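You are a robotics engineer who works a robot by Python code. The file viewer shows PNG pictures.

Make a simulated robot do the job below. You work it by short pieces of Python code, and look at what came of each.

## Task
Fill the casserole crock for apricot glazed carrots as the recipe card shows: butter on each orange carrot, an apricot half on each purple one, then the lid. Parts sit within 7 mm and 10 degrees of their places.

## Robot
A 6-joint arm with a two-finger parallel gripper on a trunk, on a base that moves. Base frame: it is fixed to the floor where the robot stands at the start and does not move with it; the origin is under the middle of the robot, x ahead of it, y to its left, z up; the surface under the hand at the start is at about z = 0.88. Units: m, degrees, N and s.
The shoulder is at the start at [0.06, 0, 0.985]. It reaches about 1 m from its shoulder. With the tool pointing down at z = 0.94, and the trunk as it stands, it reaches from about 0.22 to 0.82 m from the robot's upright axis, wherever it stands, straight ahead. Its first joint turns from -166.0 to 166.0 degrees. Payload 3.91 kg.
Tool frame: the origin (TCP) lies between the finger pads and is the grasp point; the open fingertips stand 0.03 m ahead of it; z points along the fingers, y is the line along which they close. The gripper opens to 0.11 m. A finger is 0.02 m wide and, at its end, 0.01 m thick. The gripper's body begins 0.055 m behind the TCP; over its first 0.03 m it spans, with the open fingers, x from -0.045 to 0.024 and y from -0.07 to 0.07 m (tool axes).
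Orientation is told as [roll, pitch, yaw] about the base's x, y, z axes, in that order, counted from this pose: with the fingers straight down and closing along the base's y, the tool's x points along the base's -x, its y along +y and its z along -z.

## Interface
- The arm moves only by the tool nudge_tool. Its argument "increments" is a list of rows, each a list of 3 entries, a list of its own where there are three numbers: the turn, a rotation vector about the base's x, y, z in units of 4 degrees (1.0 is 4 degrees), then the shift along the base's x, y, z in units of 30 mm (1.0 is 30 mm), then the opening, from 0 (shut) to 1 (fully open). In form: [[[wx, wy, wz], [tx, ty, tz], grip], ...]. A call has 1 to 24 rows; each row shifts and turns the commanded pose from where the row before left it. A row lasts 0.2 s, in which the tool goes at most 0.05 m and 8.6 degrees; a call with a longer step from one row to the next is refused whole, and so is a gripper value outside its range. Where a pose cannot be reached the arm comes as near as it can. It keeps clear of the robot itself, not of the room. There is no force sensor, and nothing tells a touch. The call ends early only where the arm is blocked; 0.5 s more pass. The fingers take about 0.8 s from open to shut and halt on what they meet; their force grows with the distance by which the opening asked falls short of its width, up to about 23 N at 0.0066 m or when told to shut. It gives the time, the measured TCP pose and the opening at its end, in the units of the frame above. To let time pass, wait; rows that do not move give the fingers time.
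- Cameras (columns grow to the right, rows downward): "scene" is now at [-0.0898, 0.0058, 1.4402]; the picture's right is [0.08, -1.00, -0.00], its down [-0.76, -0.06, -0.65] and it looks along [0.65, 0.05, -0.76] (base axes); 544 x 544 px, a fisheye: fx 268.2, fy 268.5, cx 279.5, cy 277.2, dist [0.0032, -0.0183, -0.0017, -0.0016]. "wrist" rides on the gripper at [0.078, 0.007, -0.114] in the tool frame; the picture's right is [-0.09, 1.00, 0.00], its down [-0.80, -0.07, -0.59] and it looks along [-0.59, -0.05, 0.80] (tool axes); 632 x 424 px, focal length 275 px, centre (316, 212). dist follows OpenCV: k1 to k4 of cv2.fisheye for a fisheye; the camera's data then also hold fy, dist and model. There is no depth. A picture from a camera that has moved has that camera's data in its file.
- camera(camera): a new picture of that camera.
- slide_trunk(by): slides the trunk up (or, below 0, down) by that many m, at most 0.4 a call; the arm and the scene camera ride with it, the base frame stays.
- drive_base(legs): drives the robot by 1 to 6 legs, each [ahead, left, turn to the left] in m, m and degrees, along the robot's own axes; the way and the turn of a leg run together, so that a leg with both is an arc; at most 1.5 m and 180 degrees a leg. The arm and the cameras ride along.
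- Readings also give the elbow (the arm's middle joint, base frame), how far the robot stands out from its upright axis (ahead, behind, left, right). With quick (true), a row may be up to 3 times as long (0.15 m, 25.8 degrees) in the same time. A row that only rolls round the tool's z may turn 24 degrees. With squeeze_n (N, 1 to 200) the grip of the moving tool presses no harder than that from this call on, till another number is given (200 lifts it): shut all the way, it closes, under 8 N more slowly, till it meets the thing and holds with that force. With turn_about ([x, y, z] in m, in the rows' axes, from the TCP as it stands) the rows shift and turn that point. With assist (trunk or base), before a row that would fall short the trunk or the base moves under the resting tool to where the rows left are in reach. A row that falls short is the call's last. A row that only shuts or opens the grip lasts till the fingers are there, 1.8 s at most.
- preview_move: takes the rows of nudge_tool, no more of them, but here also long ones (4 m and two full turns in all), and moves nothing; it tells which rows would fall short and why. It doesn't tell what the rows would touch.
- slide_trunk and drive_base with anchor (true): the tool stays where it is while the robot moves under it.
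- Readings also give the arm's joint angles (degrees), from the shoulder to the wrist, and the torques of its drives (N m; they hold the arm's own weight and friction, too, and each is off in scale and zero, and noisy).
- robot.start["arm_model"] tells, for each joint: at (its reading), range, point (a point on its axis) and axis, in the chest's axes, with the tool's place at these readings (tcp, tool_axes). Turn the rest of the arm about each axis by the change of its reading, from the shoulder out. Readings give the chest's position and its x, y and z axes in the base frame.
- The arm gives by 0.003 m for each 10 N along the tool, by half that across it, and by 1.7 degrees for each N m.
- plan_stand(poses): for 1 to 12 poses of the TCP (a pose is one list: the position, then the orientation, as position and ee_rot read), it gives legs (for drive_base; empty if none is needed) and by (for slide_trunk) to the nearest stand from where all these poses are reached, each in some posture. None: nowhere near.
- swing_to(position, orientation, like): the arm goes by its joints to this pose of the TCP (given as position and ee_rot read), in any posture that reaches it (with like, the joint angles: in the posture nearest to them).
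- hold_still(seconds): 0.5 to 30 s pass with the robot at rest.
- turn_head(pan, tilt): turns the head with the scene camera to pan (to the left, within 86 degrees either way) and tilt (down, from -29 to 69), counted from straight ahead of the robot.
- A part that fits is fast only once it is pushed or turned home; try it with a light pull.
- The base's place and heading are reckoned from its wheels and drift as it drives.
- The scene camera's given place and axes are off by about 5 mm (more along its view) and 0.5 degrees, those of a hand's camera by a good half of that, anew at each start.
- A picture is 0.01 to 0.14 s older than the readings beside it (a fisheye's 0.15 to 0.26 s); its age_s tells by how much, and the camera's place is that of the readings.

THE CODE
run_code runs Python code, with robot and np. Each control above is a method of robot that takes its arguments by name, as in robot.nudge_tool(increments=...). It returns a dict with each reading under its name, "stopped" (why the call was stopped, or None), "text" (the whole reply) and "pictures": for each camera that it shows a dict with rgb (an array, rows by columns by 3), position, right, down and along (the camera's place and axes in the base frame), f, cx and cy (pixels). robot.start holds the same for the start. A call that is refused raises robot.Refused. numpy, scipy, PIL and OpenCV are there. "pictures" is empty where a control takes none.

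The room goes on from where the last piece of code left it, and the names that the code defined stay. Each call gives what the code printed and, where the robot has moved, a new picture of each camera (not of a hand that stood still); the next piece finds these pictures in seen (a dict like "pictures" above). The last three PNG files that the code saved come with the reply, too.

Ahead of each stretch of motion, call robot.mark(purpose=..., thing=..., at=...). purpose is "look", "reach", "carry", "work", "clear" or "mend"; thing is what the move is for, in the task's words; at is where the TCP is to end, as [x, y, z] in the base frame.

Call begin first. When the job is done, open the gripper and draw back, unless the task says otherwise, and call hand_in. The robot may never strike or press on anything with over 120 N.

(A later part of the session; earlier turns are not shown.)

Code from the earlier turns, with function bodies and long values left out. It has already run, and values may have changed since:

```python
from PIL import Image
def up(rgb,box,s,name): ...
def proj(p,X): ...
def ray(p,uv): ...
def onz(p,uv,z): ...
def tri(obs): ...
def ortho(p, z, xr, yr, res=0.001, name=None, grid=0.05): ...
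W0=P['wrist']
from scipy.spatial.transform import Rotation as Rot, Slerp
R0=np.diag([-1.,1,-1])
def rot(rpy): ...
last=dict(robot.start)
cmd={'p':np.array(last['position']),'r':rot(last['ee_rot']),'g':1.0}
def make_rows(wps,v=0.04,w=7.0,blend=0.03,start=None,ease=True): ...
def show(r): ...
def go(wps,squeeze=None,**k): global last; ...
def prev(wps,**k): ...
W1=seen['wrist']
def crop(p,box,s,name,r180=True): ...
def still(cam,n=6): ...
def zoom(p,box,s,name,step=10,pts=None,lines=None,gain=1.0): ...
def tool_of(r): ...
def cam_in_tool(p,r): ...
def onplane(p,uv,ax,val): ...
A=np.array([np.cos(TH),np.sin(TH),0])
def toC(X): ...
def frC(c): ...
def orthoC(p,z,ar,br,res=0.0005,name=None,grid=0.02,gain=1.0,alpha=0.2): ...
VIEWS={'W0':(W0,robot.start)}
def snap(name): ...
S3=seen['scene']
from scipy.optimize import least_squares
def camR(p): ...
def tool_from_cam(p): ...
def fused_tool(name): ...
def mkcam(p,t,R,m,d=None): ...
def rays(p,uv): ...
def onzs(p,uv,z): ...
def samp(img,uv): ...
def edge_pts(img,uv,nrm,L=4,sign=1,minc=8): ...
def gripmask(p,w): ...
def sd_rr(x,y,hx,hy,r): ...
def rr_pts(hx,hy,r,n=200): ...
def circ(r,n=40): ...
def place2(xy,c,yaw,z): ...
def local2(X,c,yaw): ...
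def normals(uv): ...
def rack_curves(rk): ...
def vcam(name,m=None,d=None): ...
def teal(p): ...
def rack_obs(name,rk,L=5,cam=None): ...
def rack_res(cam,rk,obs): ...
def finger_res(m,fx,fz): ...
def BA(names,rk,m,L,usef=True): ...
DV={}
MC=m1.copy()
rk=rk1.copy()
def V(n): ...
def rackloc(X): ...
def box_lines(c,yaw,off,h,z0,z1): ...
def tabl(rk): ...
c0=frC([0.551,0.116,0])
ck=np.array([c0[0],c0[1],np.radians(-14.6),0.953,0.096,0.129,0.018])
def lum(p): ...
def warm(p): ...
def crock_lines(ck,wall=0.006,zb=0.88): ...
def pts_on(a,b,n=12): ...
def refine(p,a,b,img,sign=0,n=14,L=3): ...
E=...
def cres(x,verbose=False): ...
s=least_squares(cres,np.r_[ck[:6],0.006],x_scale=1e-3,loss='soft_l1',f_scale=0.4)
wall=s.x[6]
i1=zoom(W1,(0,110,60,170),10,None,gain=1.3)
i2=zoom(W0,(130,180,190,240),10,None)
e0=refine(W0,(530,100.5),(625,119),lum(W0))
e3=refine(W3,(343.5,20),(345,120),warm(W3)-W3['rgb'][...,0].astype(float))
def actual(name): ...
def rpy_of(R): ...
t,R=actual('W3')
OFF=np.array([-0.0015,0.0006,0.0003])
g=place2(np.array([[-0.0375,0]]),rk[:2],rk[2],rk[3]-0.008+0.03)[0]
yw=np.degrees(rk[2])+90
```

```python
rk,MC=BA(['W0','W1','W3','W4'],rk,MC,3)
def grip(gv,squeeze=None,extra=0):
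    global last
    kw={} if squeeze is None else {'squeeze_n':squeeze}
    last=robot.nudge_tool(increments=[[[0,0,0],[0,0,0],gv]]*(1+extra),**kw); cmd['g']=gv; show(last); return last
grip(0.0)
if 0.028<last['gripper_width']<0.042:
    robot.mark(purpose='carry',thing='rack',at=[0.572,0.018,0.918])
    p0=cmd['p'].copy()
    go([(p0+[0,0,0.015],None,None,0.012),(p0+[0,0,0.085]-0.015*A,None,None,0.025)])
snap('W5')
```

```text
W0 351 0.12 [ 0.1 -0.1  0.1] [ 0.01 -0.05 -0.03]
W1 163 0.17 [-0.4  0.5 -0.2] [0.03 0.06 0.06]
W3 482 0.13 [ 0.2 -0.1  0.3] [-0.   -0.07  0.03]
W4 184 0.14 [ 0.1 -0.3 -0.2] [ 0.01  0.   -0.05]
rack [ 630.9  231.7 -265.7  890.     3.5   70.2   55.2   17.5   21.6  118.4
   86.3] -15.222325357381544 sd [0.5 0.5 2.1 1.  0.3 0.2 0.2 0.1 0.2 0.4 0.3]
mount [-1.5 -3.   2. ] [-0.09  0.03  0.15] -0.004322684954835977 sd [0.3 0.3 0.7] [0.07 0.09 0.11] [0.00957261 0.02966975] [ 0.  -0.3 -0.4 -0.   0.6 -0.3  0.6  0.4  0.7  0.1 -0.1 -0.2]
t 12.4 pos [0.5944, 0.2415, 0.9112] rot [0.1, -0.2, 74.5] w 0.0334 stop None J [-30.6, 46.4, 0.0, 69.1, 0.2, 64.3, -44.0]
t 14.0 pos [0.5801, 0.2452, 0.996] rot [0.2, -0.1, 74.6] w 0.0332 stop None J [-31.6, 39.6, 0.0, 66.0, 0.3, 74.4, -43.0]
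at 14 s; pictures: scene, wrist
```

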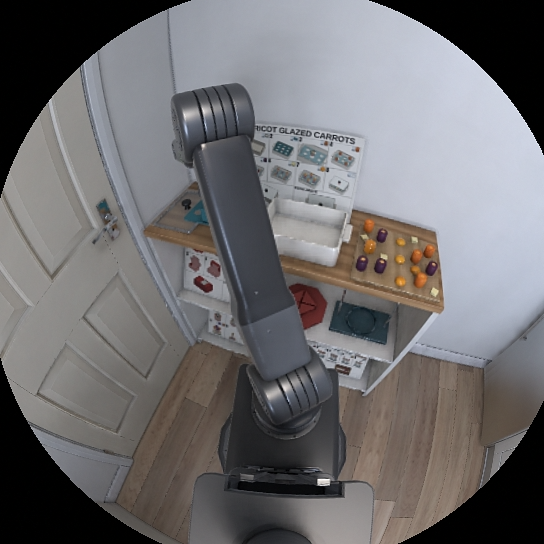

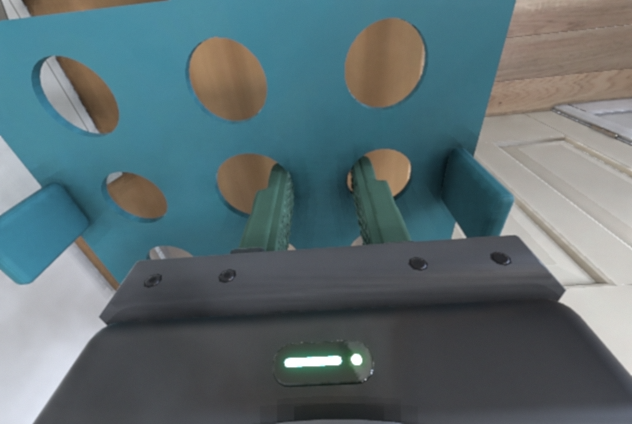

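```python
def xcam(cam,t,R):
    q=dict(cam); q['position']=R.T@(cam['position']-t)
    for k in ('right','down','along'): q[k]=R.T@cam[k]
    return q
def toolcam(p): # camera in the level "hand frame": x ahead,y left,z up at yaw 0, origin TCP
    return mkcam(p,np.zeros(3),R0,MC)
def rack_in_hand(name,x0):
    p,r=VIEWS[name]; cam=toolcam(p); T=teal(p); gm=gripmask(p,r['gripper_width']); x=np.array(x0,float)
    r0=rk.copy(); r0[:4]=0
    for L in (6,3,2.5):
        cc=xcam(cam,x[:3],Rot.from_euler('xyz',x[3:]).as_matrix()); obs=[]
        for key,c in rack_curves(r0):
            uv=proj(cc,c); n=normals(uv); q,ok=edge_pts(T,uv,n,L,1 if key else -1,4)
            ii=np.clip(np.round(q).astype(int),0,[631,423]); ok&=~gm[ii[:,1],ii[:,0]]
            if key is None: lx=c[:,0]; ok&=~((np.abs(c[:,0])>0.1)&(np.abs(c[:,1])<0.06))
            obs.append((key,q[ok]))
        s=least_squares(lambda x:rack_res(xcam(cam,x[:3],Rot.from_euler('xyz',x[3:]).as_matrix()),r0,obs),x,loss='soft_l1',f_scale=0.4,x_scale=1e-3); x=s.x
    print('rack in hand',(x[:3]*1000).round(1),np.degrees(x[3:]).round(2),len(s.fun),np.median(np.abs(s.fun)).round(2)); return x
h4=rack_in_hand('W4',[0,-0.0375,-0.022,0,0,-np.pi/2]); h5=rack_in_hand('W5',h4)
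# goal
CY=np.degrees(ck[2]); Ca=np.array([np.cos(ck[2]),np.sin(ck[2]),0]); Cb=np.array([-Ca[1],Ca[0],0])
def tool_for(h,center,yaw):
    yt=yaw-np.degrees(h[5]); Rz=rot([0,0,yt]).as_matrix(); return np.array(center)-Rz@h[:3],yt
gp,gy=tool_for(h5,[ck[0],ck[1],0.975],CY-90); print(gp,gy)
mid=frC([0.505,0.28,1.0])
wp=[(mid-OFF,[0,0,(cmd['r'].as_euler('xyz',degrees=True)[2]+gy)/2],None,0.03),(gp-OFF,[0,0,gy],None,0.03)]
rows,end=make_rows(wp,w=6); p=cmd['p'].copy(); r=cmd['r']
for row in rows:
    p=p+np.array(row[1])*0.03; r=Rot.from_rotvec(np.radians(np.array(row[0])*4))*r
    cs=np.array([[sx*0.118,sy*0.086,0] for sx in (1,-1) for sy in (1,-1)]); X=p+r.apply(h5[:3]+Rot.from_euler('xyz',h5[3:]).apply(cs)); c=toC(X)
    print(c[:,0].max().round(3),c[:,1].max().round(3),c[:,2].min().round(3),end=' | ')
```

```text
rack in hand [  0.6 -38.6 -19.8] [ -0.9   -0.54 -89.93] 207 0.74
rack in hand [  1.2 -38.3 -20.5] [  0.27   0.82 -89.79] 186 0.42
[0.5708488  0.01908209 0.99545905] -15.10742031653092
0.671 0.46 0.974 | 0.678 0.455 0.975 | 0.683 0.448 0.975 | 0.685 0.441 0.975 | 0.686 0.432 0.976 | 0.685 0.422 0.976 | 0.682 0.41 0.977 | 0.678 0.397 0.977 | 0.677 0.379 0.977 | 0.675 0.359 0.976 | 0.671 0.338 0.975 | 0.665 0.316 0.975 | 0.658 0.292 0.974 | 0.65 0.268 0.974 | 0.641 0.242 0.973 | 0.641 0.233 0.973 |
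at 14 s; pictures: none, as the robot has not moved
```

```python
def rack_sil(cam,r0):
    out=[]
    rb=r0.copy(); rb[3]-=r0[4]
    for (key,c),(_,cb) in zip(rack_curves(r0),rack_curves(rb)):
        U=[];N=[];C=[]
        for cc in (c,cb):
            uv=proj(cam,cc); n=normals(uv); d=np.abs(rack_res(cam,r0,[(key,uv)])); k=d<0.05
            U.append(uv[k]);N.append(n[k]);C.append(cc[k])
        out.append((key,np.vstack(U),np.vstack(N),np.vstack(C)))
    return out
def rack_in_hand(name,x0,Ls=(6,3,2.5)):
    p,r=VIEWS[name]; cam=toolcam(p); T=teal(p); gm=gripmask(p,r['gripper_width']); x=np.array(x0,float)
    r0=rk.copy(); r0[:4]=0
    for L in Ls:
        cc=xcam(cam,x[:3],Rot.from_euler('xyz',x[3:]).as_matrix()); obs=[]
        for key,uv,n,c in rack_sil(cc,r0):
            q,ok=edge_pts(T,uv,n,L,1 if key else -1,4)
            ii=np.clip(np.round(q).astype(int),0,[631,423]); ok&=~gm[ii[:,1],ii[:,0]]
            if key is None: ok&=~((np.abs(c[:,0])>0.1)&(np.abs(c[:,1])<0.06))
            obs.append((key,q[ok]))
        s=least_squares(lambda x:rack_res(xcam(cam,x[:3],Rot.from_euler('xyz',x[3:]).as_matrix()),r0,obs),x,loss='soft_l1',f_scale=0.4,x_scale=1e-3); x=s.x
    print('rack in hand',(x[:3]*1000).round(1),np.degrees(x[3:]).round(2),len(s.fun),np.median(np.abs(s.fun)).round(2)); return x
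h4=rack_in_hand('W4',[0,-0.0375,-0.022,0,0,-np.pi/2]); h5=rack_in_hand('W5',h4)
```

```text
rack in hand [  0.7 -38.6 -21.1] [ 2.000e-02  8.200e-01 -8.978e+01] 219 0.3
rack in hand [  1.2 -38.2 -21.6] [ -0.17   0.24 -89.84] 212 0.27
at 14 s; pictures: none, as the robot has not moved
```

```python
gp,gy=tool_for(h5,[ck[0],ck[1],0.972],CY-90); print(gp,gy)
mid=frC([0.492,0.29,1.0])
wp=[(mid-OFF,[0,0,(cmd['r'].as_euler('xyz',degrees=True)[2]+gy)/2],None,0.03),(gp-OFF,[0,0,gy],None,0.03)]
robot.mark(purpose='carry',thing='rack',at=[float(gp[0]),float(gp[1]),0.918])
go(wp,w=6); snap('W6')
h6=rack_in_hand('W6',h5)
zoom(W6,(0,0,632,280),2.5,'a.png',step=20,lines=[proj(V('W6'),l) for l in crock_lines(ck,wall)[:2]])
print(actual('W6')[0]-cmd['p'],rpy_of(actual('W6')[1]))
```

```text
[0.57073437 0.01896543 0.99357272] -15.059127828448325
t 17.8 pos [0.5707, 0.0186, 0.9929] rot [0.1, -0.1, -14.9] w 0.0331 stop None J [-9.2, 32.3, 0.0, 78.8, 0.1, 68.7, 24.1]
rack in hand [  1.2 -38.4 -21.3] [ 5.000e-02  4.900e-01 -8.977e+01] 208 0.28
[-0.00103373 -0.00028608 -0.00047561] [  0.09361185  -0.12435443 -14.88808243]
at 18 s; pictures: scene, wrist, a.png
```

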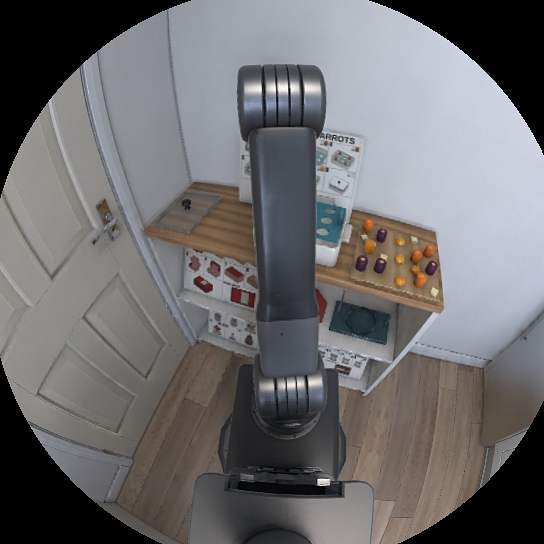

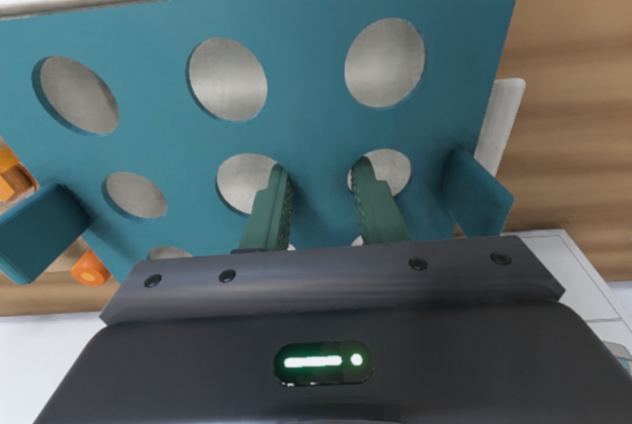

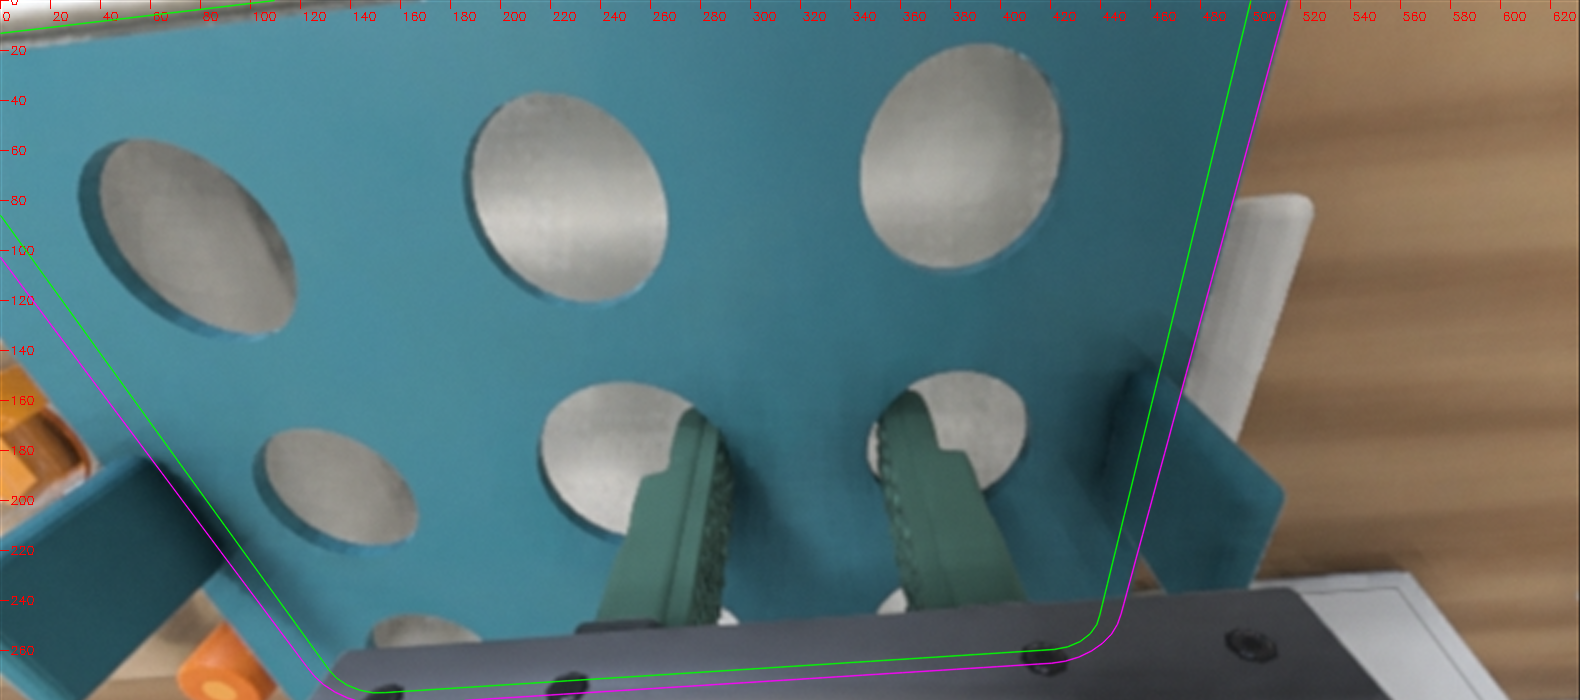

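```python
i1=zoom(W6,(0,0,180,40),8,None,lines=[proj(V('W6'),l) for l in crock_lines(ck,wall)[:2]])
i2=zoom(W6,(0,0,180,40),8,None)
i3=zoom(W6,(440,0,530,100),8,None,lines=[proj(V('W6'),l) for l in crock_lines(ck,wall)[:2]]); i4=zoom(W6,(440,0,530,100),8,None,gain=1.5)
Image.fromarray(np.vstack([i1,i2,np.hstack([i3,i4])])).save('a.png')
t,R=actual('W6'); Rh=R@R0; c=t+Rh@h6[:3]; print(c,np.round(local2(c,ck[:2],ck[2]),4),rpy_of(R)[2]+np.degrees(h6[5])+90-CY)
def ckl(X): x,y=local2(np.asarray(X),ck[:2],ck[2]); return np.round(np.stack([x,y,np.asarray(X)[...,2]],-1),4)
for z in (0.935,0.94,0.945): print(ckl(onzs(V('W6'),[(525,83),(495,176),(500,79)],z)).tolist(), ckl(onzs(V('W0'),[(520,173),(499,204)],z)).tolist(),ckl(onzs(V('W1'),[(408,42),(415,5)],z)).tolist())
```

```text
[ 0.56251824 -0.01928932  0.9714798 ] [ 0.0008 -0.0009] 0.24144136867994526
[[-0.0327, 0.1569, 0.935], [0.0278, 0.1578, 0.935], [-0.0361, 0.142, 0.935]] [[-0.0334, 0.1592, 0.935], [0.0289, 0.1599, 0.935]] [[0.0468, 0.1553, 0.935], [0.0121, 0.1532, 0.935]]
[[-0.034, 0.1534, 0.94], [0.0246, 0.1543, 0.94], [-0.0374, 0.139, 0.94]] [[-0.0354, 0.1546, 0.94], [0.0262, 0.1553, 0.94]] [[0.0434, 0.1535, 0.94], [0.0094, 0.1514, 0.94]]
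[[-0.0354, 0.15, 0.945], [0.0215, 0.1508, 0.945], [-0.0386, 0.136, 0.945]] [[-0.0374, 0.15, 0.945], [0.0234, 0.1507, 0.945]] [[0.0401, 0.1518, 0.945], [0.0066, 0.1497, 0.945]]
at 18 s; pictures: a.png
```

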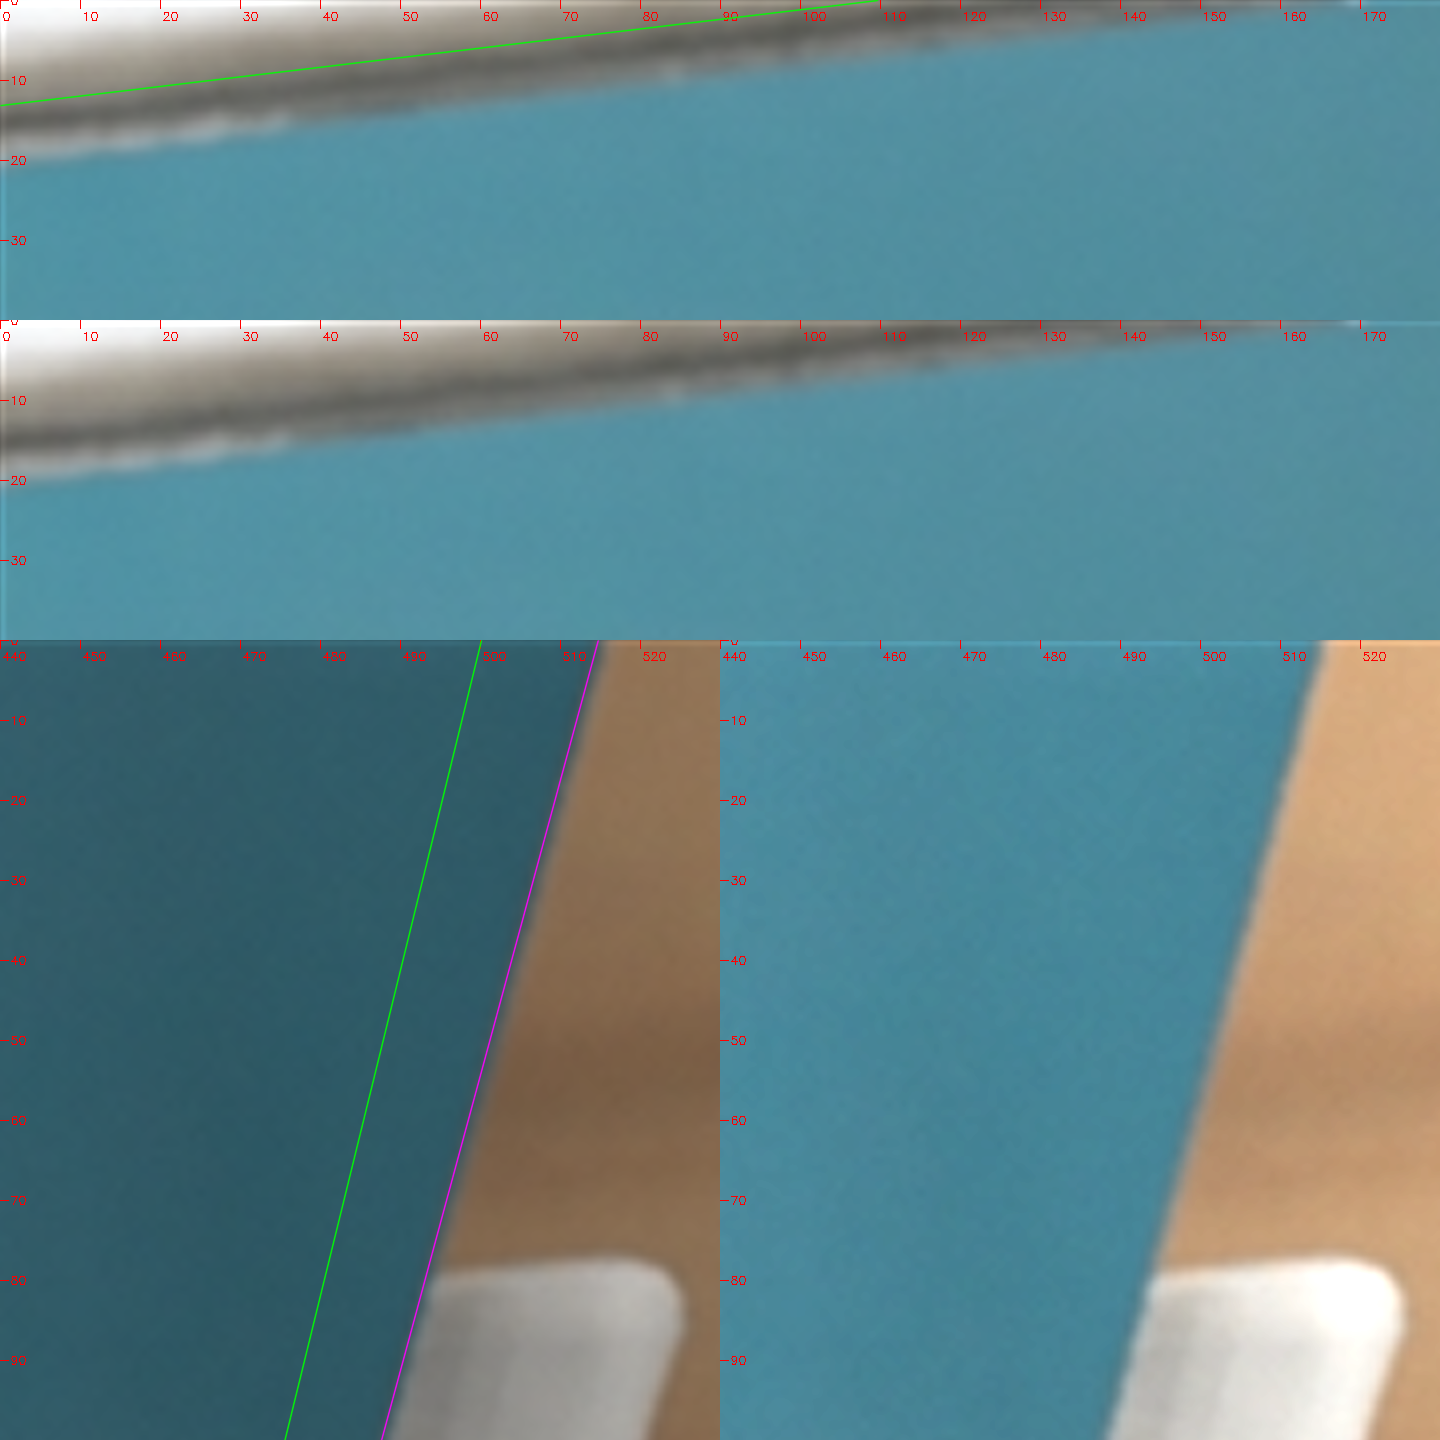

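```python
p0=cmd['p']+0.0008*Cb
go([(p0+[0,0,-0.026],[0,0,gy-0.15],None,0.008)]); snap('W7')
h7=rack_in_hand('W7',h6)
zoom(W7,(0,0,632,280),2.5,'a.png',step=20,lines=[proj(V('W7'),l) for l in crock_lines(ck,wall)[:2]])
t,R=actual('W7'); Rh=R@R0; c=t+Rh@h7[:3]; print(ckl(c),rpy_of(R)[2]+np.degrees(h7[5])+90-CY, t-cmd['p'])
```

```text
t 19.2 pos [0.5703, 0.0175, 0.9667] rot [0.3, -0.1, -15.4] w 0.0331 stop None J [-9.3, 34.0, 0.0, 80.9, 0.2, 64.8, 24.6]
rack in hand [  1.2 -38.3 -21.4] [ 6.00e-02  4.50e-01 -8.98e+01] 207 0.28
[-4.000e-04 -5.000e-04  9.446e-01] -0.2783419425464313 [-0.00202073 -0.00063852 -0.00111063]
at 19 s; pictures: scene, wrist, a.png
```

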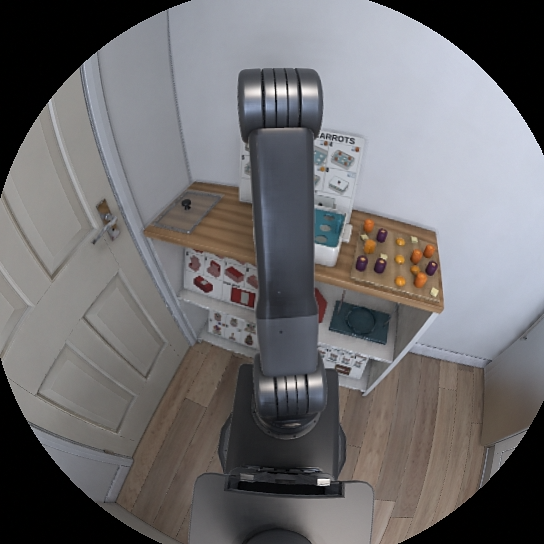

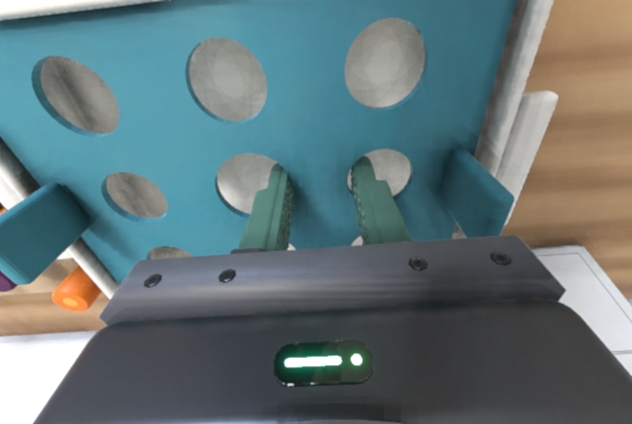

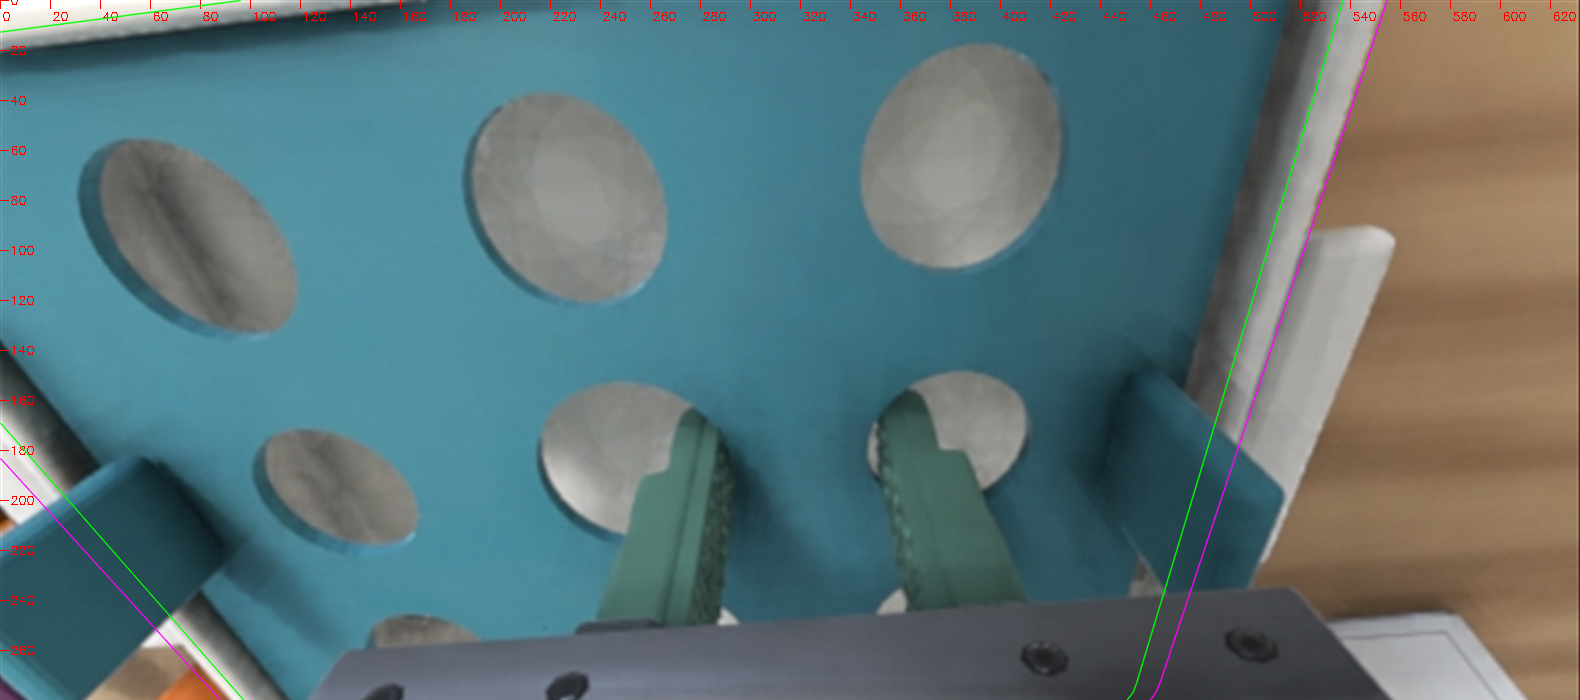

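```python
p0=cmd['p']+0.0007*Ca
go([(p0+[0,0,-0.038],None,None,0.012),(p0+[0,0,-0.049],None,None,0.005)]); snap('W8')
h8=rack_in_hand('W8',h7)
zoom(W8,(0,0,632,280),2.5,'a.png',step=20,lines=[proj(V('W8'),l) for l in crock_lines(ck,wall)[:2]])
t,R=actual('W8'); Rh=R@R0; c=t+Rh@h8[:3]; print(ckl(c),rpy_of(R)[2]+np.degrees(h8[5])+90-CY, t-cmd['p']); print(last['joint torques'],VIEWS['W7'][1]['joint torques'])
```

```text
t 20.7 pos [0.5726, 0.0184, 0.9203] rot [-0.1, -0.1, -15.4] w 0.0331 stop None J [-9.3, 37.9, 0.0, 83.4, 0.0, 58.5, 24.7]
rack in hand [  1.4 -38.2 -21.6] [-6.000e-02  2.500e-01 -8.985e+01] 209 0.25
[ 2.000e-03 -2.000e-04  8.981e-01] -0.3214647969063815 [-0.00046063 -0.0006915   0.00142531]
[0.57, -18.75, -0.34, -7.09, -0.7, 0.4, -0.31] [0.46, -20.44, -0.39, -8.15, -1.17, -0.02, -0.19]
at 21 s; pictures: scene, wrist, a.png
```

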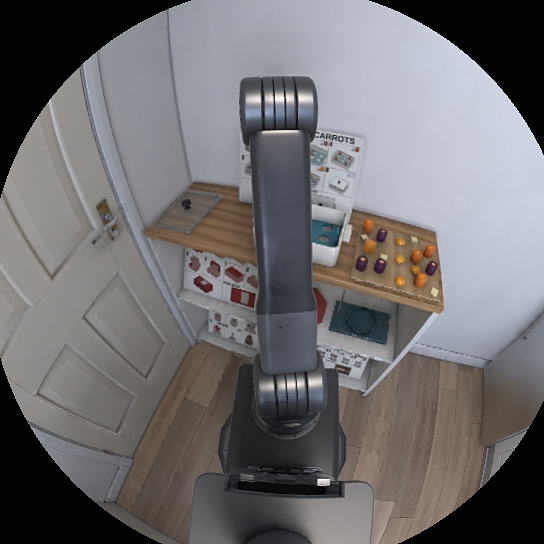

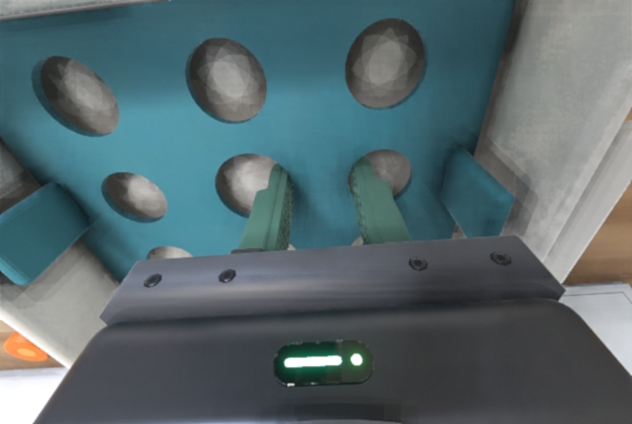

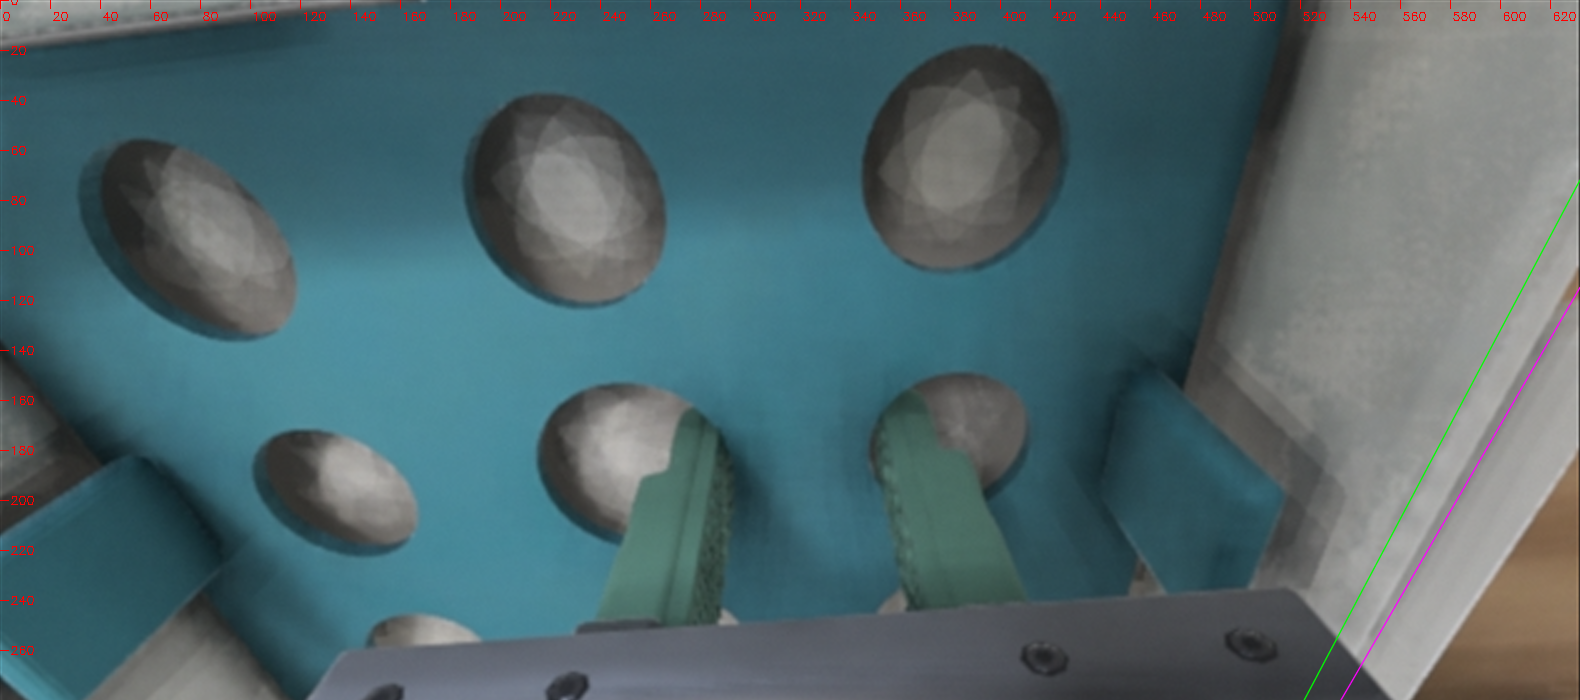

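```python
zoom(W0,(120,20,340,230),6,'a.png')
i1=zoom(W0,(270,130,315,175),14,None); i2=zoom(W1,(0,0,75,50),12.6,None); 
Image.fromarray(np.hstack([i1,i2[:630]])).save('b.png')
zoom(S3,(345,210,450,310),11,'c.png')
```

```text
at 21 s; pictures: a.png, b.png, c.png
```

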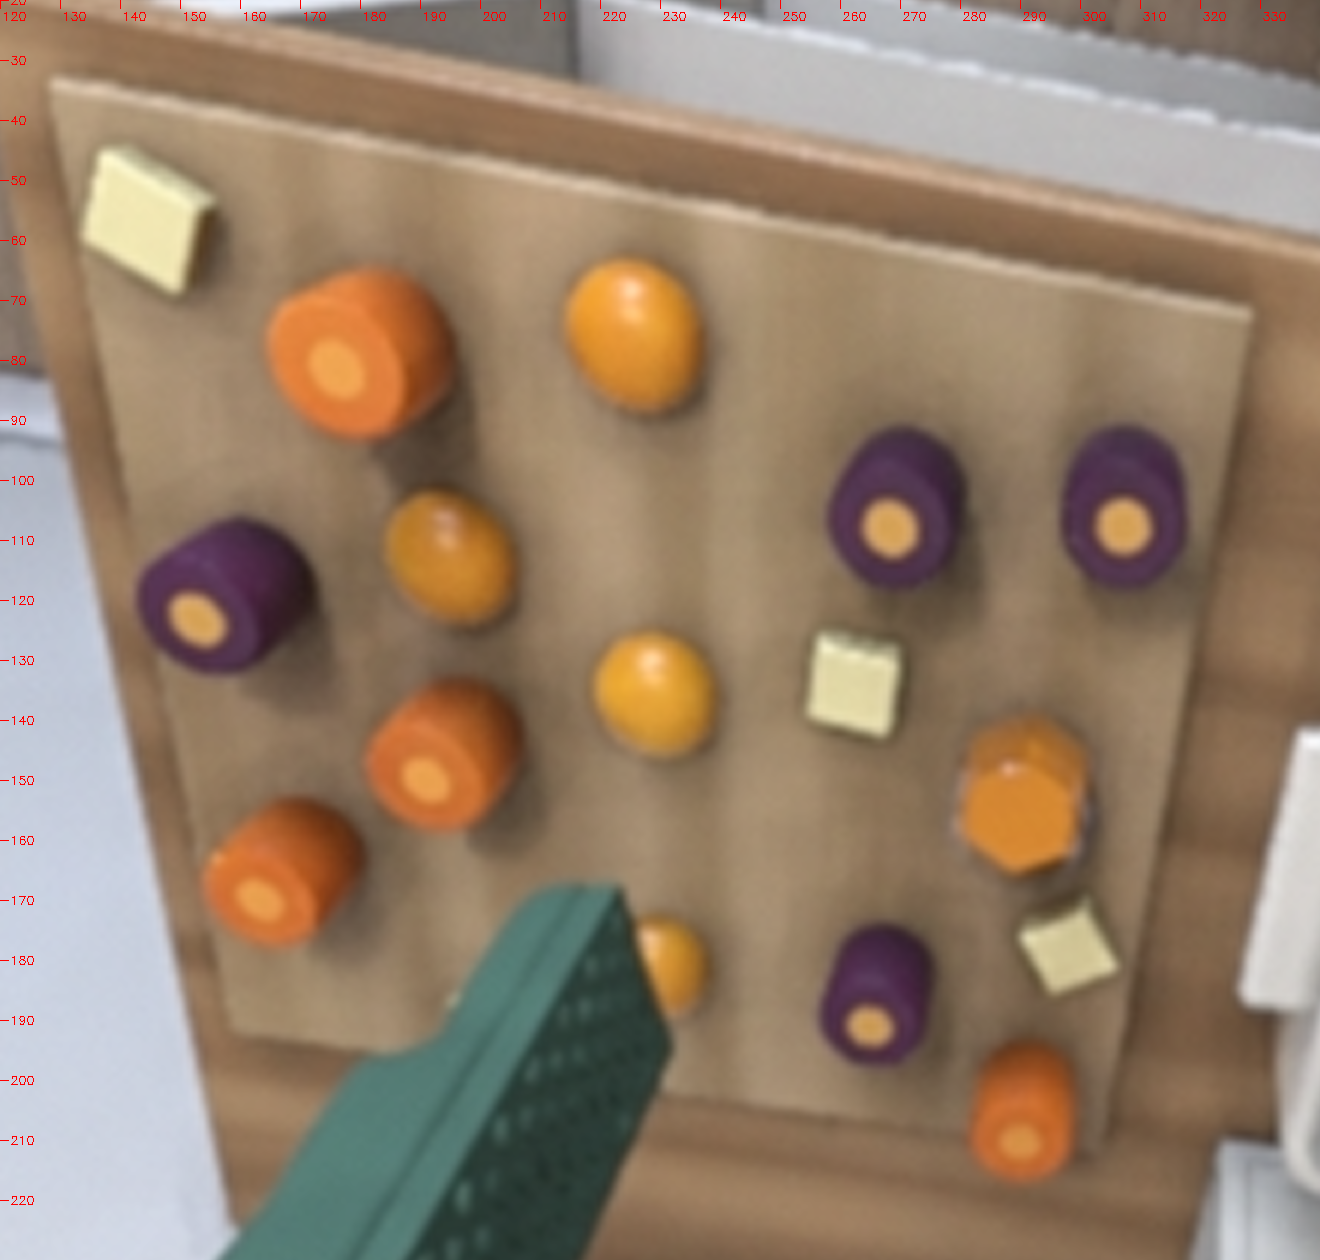

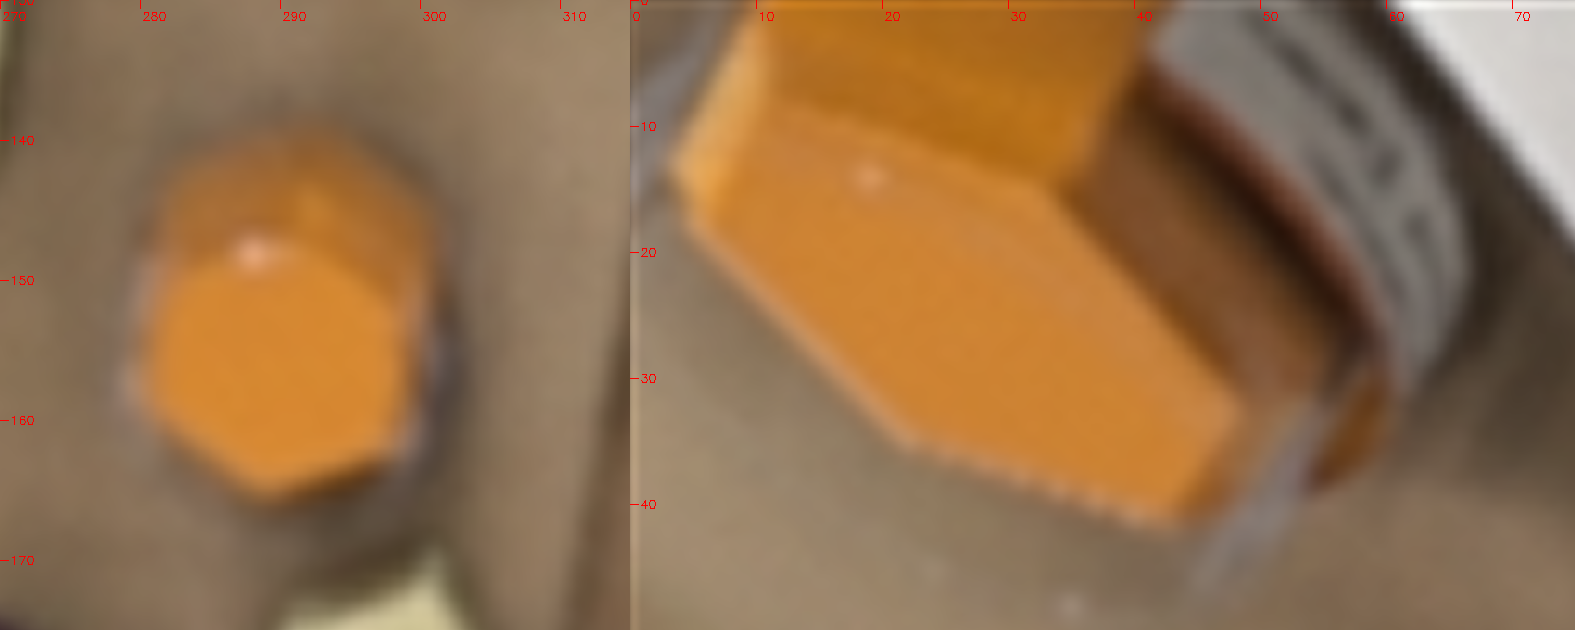

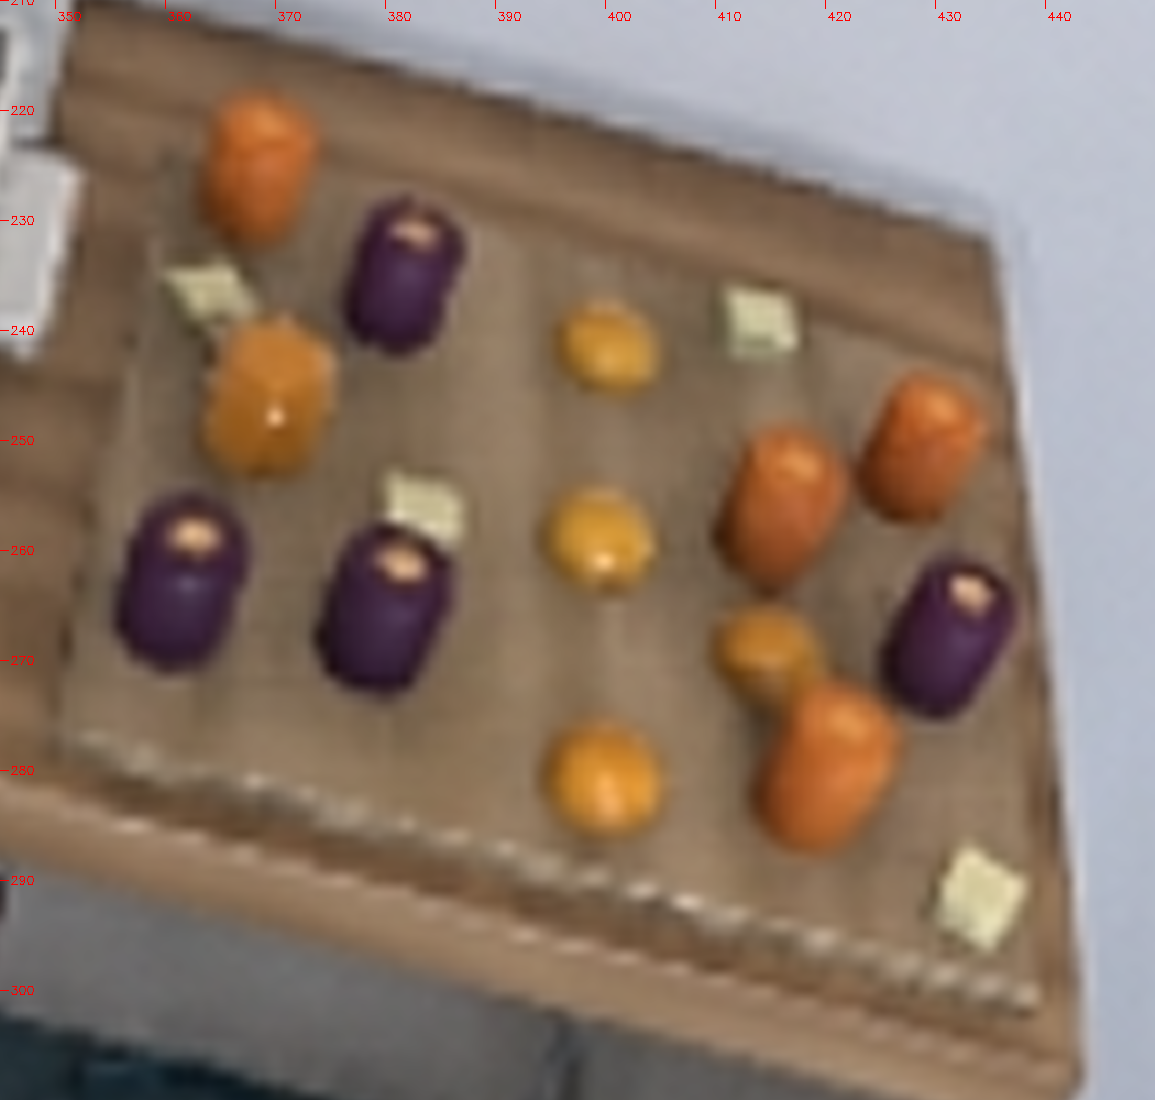

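```python
def c1(x,y): return (149.5-x/8+0.06,129.5-y/8+0.06)
for nm,o in [('O4',[('W0',(290.1,210.2)),('W1',c1(250,160))]),('P4',[('W0',(265.1,191)),('W1',c1(724,311))]),('B3',[('W0',(296,185.5)),('W1',c1(533,588))]),('B3',[('W0',(306.3,181)),('W1',c1(365,478))]),('jam',[('W0',(289.7,156)),('W1',(26.5,25))]),('jamc',[('W0',(289,166)),('W1',(44,42))]),('A4',[('W0',(230.5,181.3)),('W1',c1(1018,362))])]:
    X,e=tri([(V(n),uv) for n,uv in o]); print(nm,X.round(4),toC(X).round(4),e)
I0={'O1':((176,81.3),0.924),'O2':((191,150),0.924),'O3':((163.3,170),0.924),'O4':((290.1,210.2),0.924),
    'P1':((153,123.3),0.924),'P2':((268.5,108),0.924),'P3':((307.5,107.7),0.924),'P4':((265.1,191),0.924),
    'B1':((143.7,58),0.895),'B2':((262.3,134.7),0.895),'B3':((298.3,178.3),0.895),
    'A1':((225.8,76),0.893),'A2':((195.2,113),0.893),'A3':((229.3,135.8),0.893),'A4':((230.5,181.3),0.893),'J':((289.7,156),0.92)}
IT={k:onz(V('W0'),uv,z) for k,(uv,z) in I0.items()}
IT['B4']=onz(V('W1'),c1(1115,163),0.895)
for k,v in IT.items(): print(k,v.round(4),toC(v).round(4))
orthoC(V('W0'),0.92,(0.40,0.70),(-0.36,-0.02),0.0004,'a.png')
orthoC(V('W0'),0.893,(0.40,0.70),(-0.36,-0.02),0.0004,'b.png')
```

```text
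O4 [ 0.618  -0.242   0.9253] [ 0.6575 -0.091   0.9253] [array([-0. ,  0.2]), array([-0.1, -0.3])]
P4 [ 0.5726 -0.2793  0.9256] [ 0.622  -0.1379  0.9256] [array([-0. ,  0.1]), array([-0.1, -0.2])]
B3 [ 0.5624 -0.2231  0.9175] [ 0.5989 -0.0857  0.9175] [array([ 0.5, -4.4]), array([3.7, 7.8])]
B3 [ 0.5676 -0.2068  0.9204] [ 0.6002 -0.0686  0.9204] [array([-0.1,  2.8]), array([-2.6, -4.8])]
jam [ 0.5115 -0.2271  0.9252] [ 0.5504 -0.1014  0.9252] [array([-0. ,  0.3]), array([-0.3, -0.5])]
jamc [ 0.5284 -0.2307  0.9252] [ 0.5676 -0.1009  0.9252] [array([ 0. , -0.1]), array([0.1, 0.2])]
A4 [ 0.5634 -0.3454  0.8975] [ 0.6284 -0.2044  0.8975] [array([-0. ,  0.1]), array([-0.1, -0.2])]
O1 [ 0.3881 -0.3658  0.924 ] [ 0.4627 -0.2651  0.924 ]
O2 [ 0.4872 -0.3813  0.924 ] [ 0.5627 -0.257   0.924 ]
O3 [ 0.5174 -0.4397  0.924 ] [ 0.6057 -0.3068  0.924 ]
O4 [ 0.6186 -0.2421  0.924 ] [ 0.658  -0.0911  0.924 ]
P1 [ 0.4408 -0.4225  0.924 ] [ 0.5272 -0.3079  0.924 ]
P2 [ 0.4345 -0.2467  0.924 ] [ 0.4801 -0.1384  0.924 ]
P3 [ 0.4392 -0.1905  0.924 ] [ 0.4716 -0.0827  0.924 ]
P4 [ 0.5733 -0.2797  0.924 ] [ 0.6228 -0.1381  0.924 ]
B1 [ 0.3593 -0.413   0.895 ] [ 0.4458 -0.3177  0.895 ]
B2 [ 0.4833 -0.2705  0.895 ] [ 0.5331 -0.1502  0.895 ]
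B3 [ 0.5696 -0.2221  0.895 ] [ 0.6057 -0.083   0.895 ]
A1 [ 0.3924 -0.3058  0.893 ] [ 0.453  -0.2057  0.893 ]
A2 [ 0.4398 -0.3686  0.893 ] [ 0.5137 -0.2558  0.893 ]
A3 [ 0.4809 -0.3255  0.893 ] [ 0.5436 -0.2043  0.893 ]
A4 [ 0.5656 -0.3472  0.893 ] [ 0.631  -0.2055  0.893 ]
J [ 0.5134 -0.2277  0.92  ] [ 0.5524 -0.1016  0.92  ]
B4 [ 0.5851 -0.4123  0.895 ] [ 0.6652 -0.2643  0.895 ]
at 21 s; pictures: a.png, b.png
```

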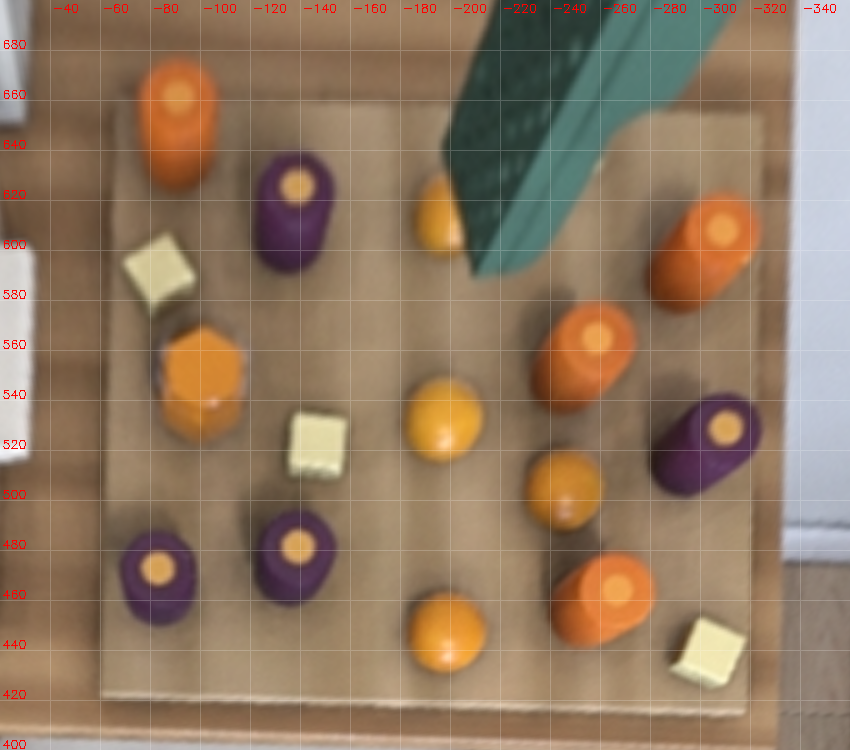

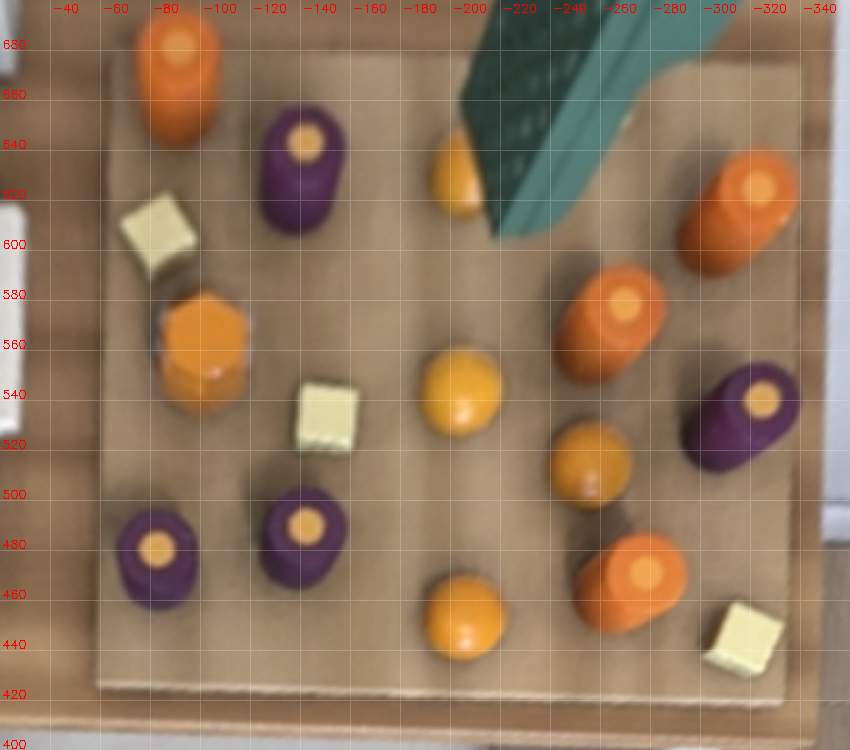

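```python
robot.mark(purpose='clear',thing='rack',at=(cmd['p']+[0,0,0.08]).tolist())
grip(0.052/0.11); snap('W9')
J=np.array([0.5115,-0.2271,0.925])
p0=cmd['p'].copy()
robot.mark(purpose='reach',thing='glaze jar',at=[J[0],J[1],0.935])
go([(p0+[0,0,0.02],None,None,0.02),(p0+[0,0,0.088],None,None,0.035),([J[0]+0.002,J[1]+0.02,1.008],[0,0,-15],0.06/0.11,0.04),([J[0]+0.0015,J[1],0.985],None,None,0.025)])
snap('W10')
h9=rack_in_hand('W9',h8); t,R=actual('W9'); Rh=R@R0; c=t+Rh@h9[:3]; print(ckl(c),rpy_of(R)[2]+np.degrees(h9[5])+90-CY, t-p0)
zoom(W10,(250,70,390,200),9,'a.png')
```

```text
t 21.5 pos [0.5725, 0.0185, 0.9172] rot [-0.1, -0.1, -15.4] w 0.0522 stop None J [-9.3, 38.1, 0.0, 83.4, 0.0, 58.4, 24.7]
t 25.1 pos [0.5119, -0.229, 0.9834] rot [-0.1, -0.2, -15.3] w 0.0603 stop None J [19.3, 32.3, 0.0, 80.4, 0.1, 67.0, -4.0]
rack in hand [  1.3 -38.5 -20.3] [ 6.000e-02  3.700e-01 -8.992e+01] 213 0.26
[ 1.900e-03 -4.000e-04  8.978e-01] -0.4147569221356786 [-0.00042288 -0.00059088 -0.00014314]
at 25 s; pictures: scene, wrist, a.png
```

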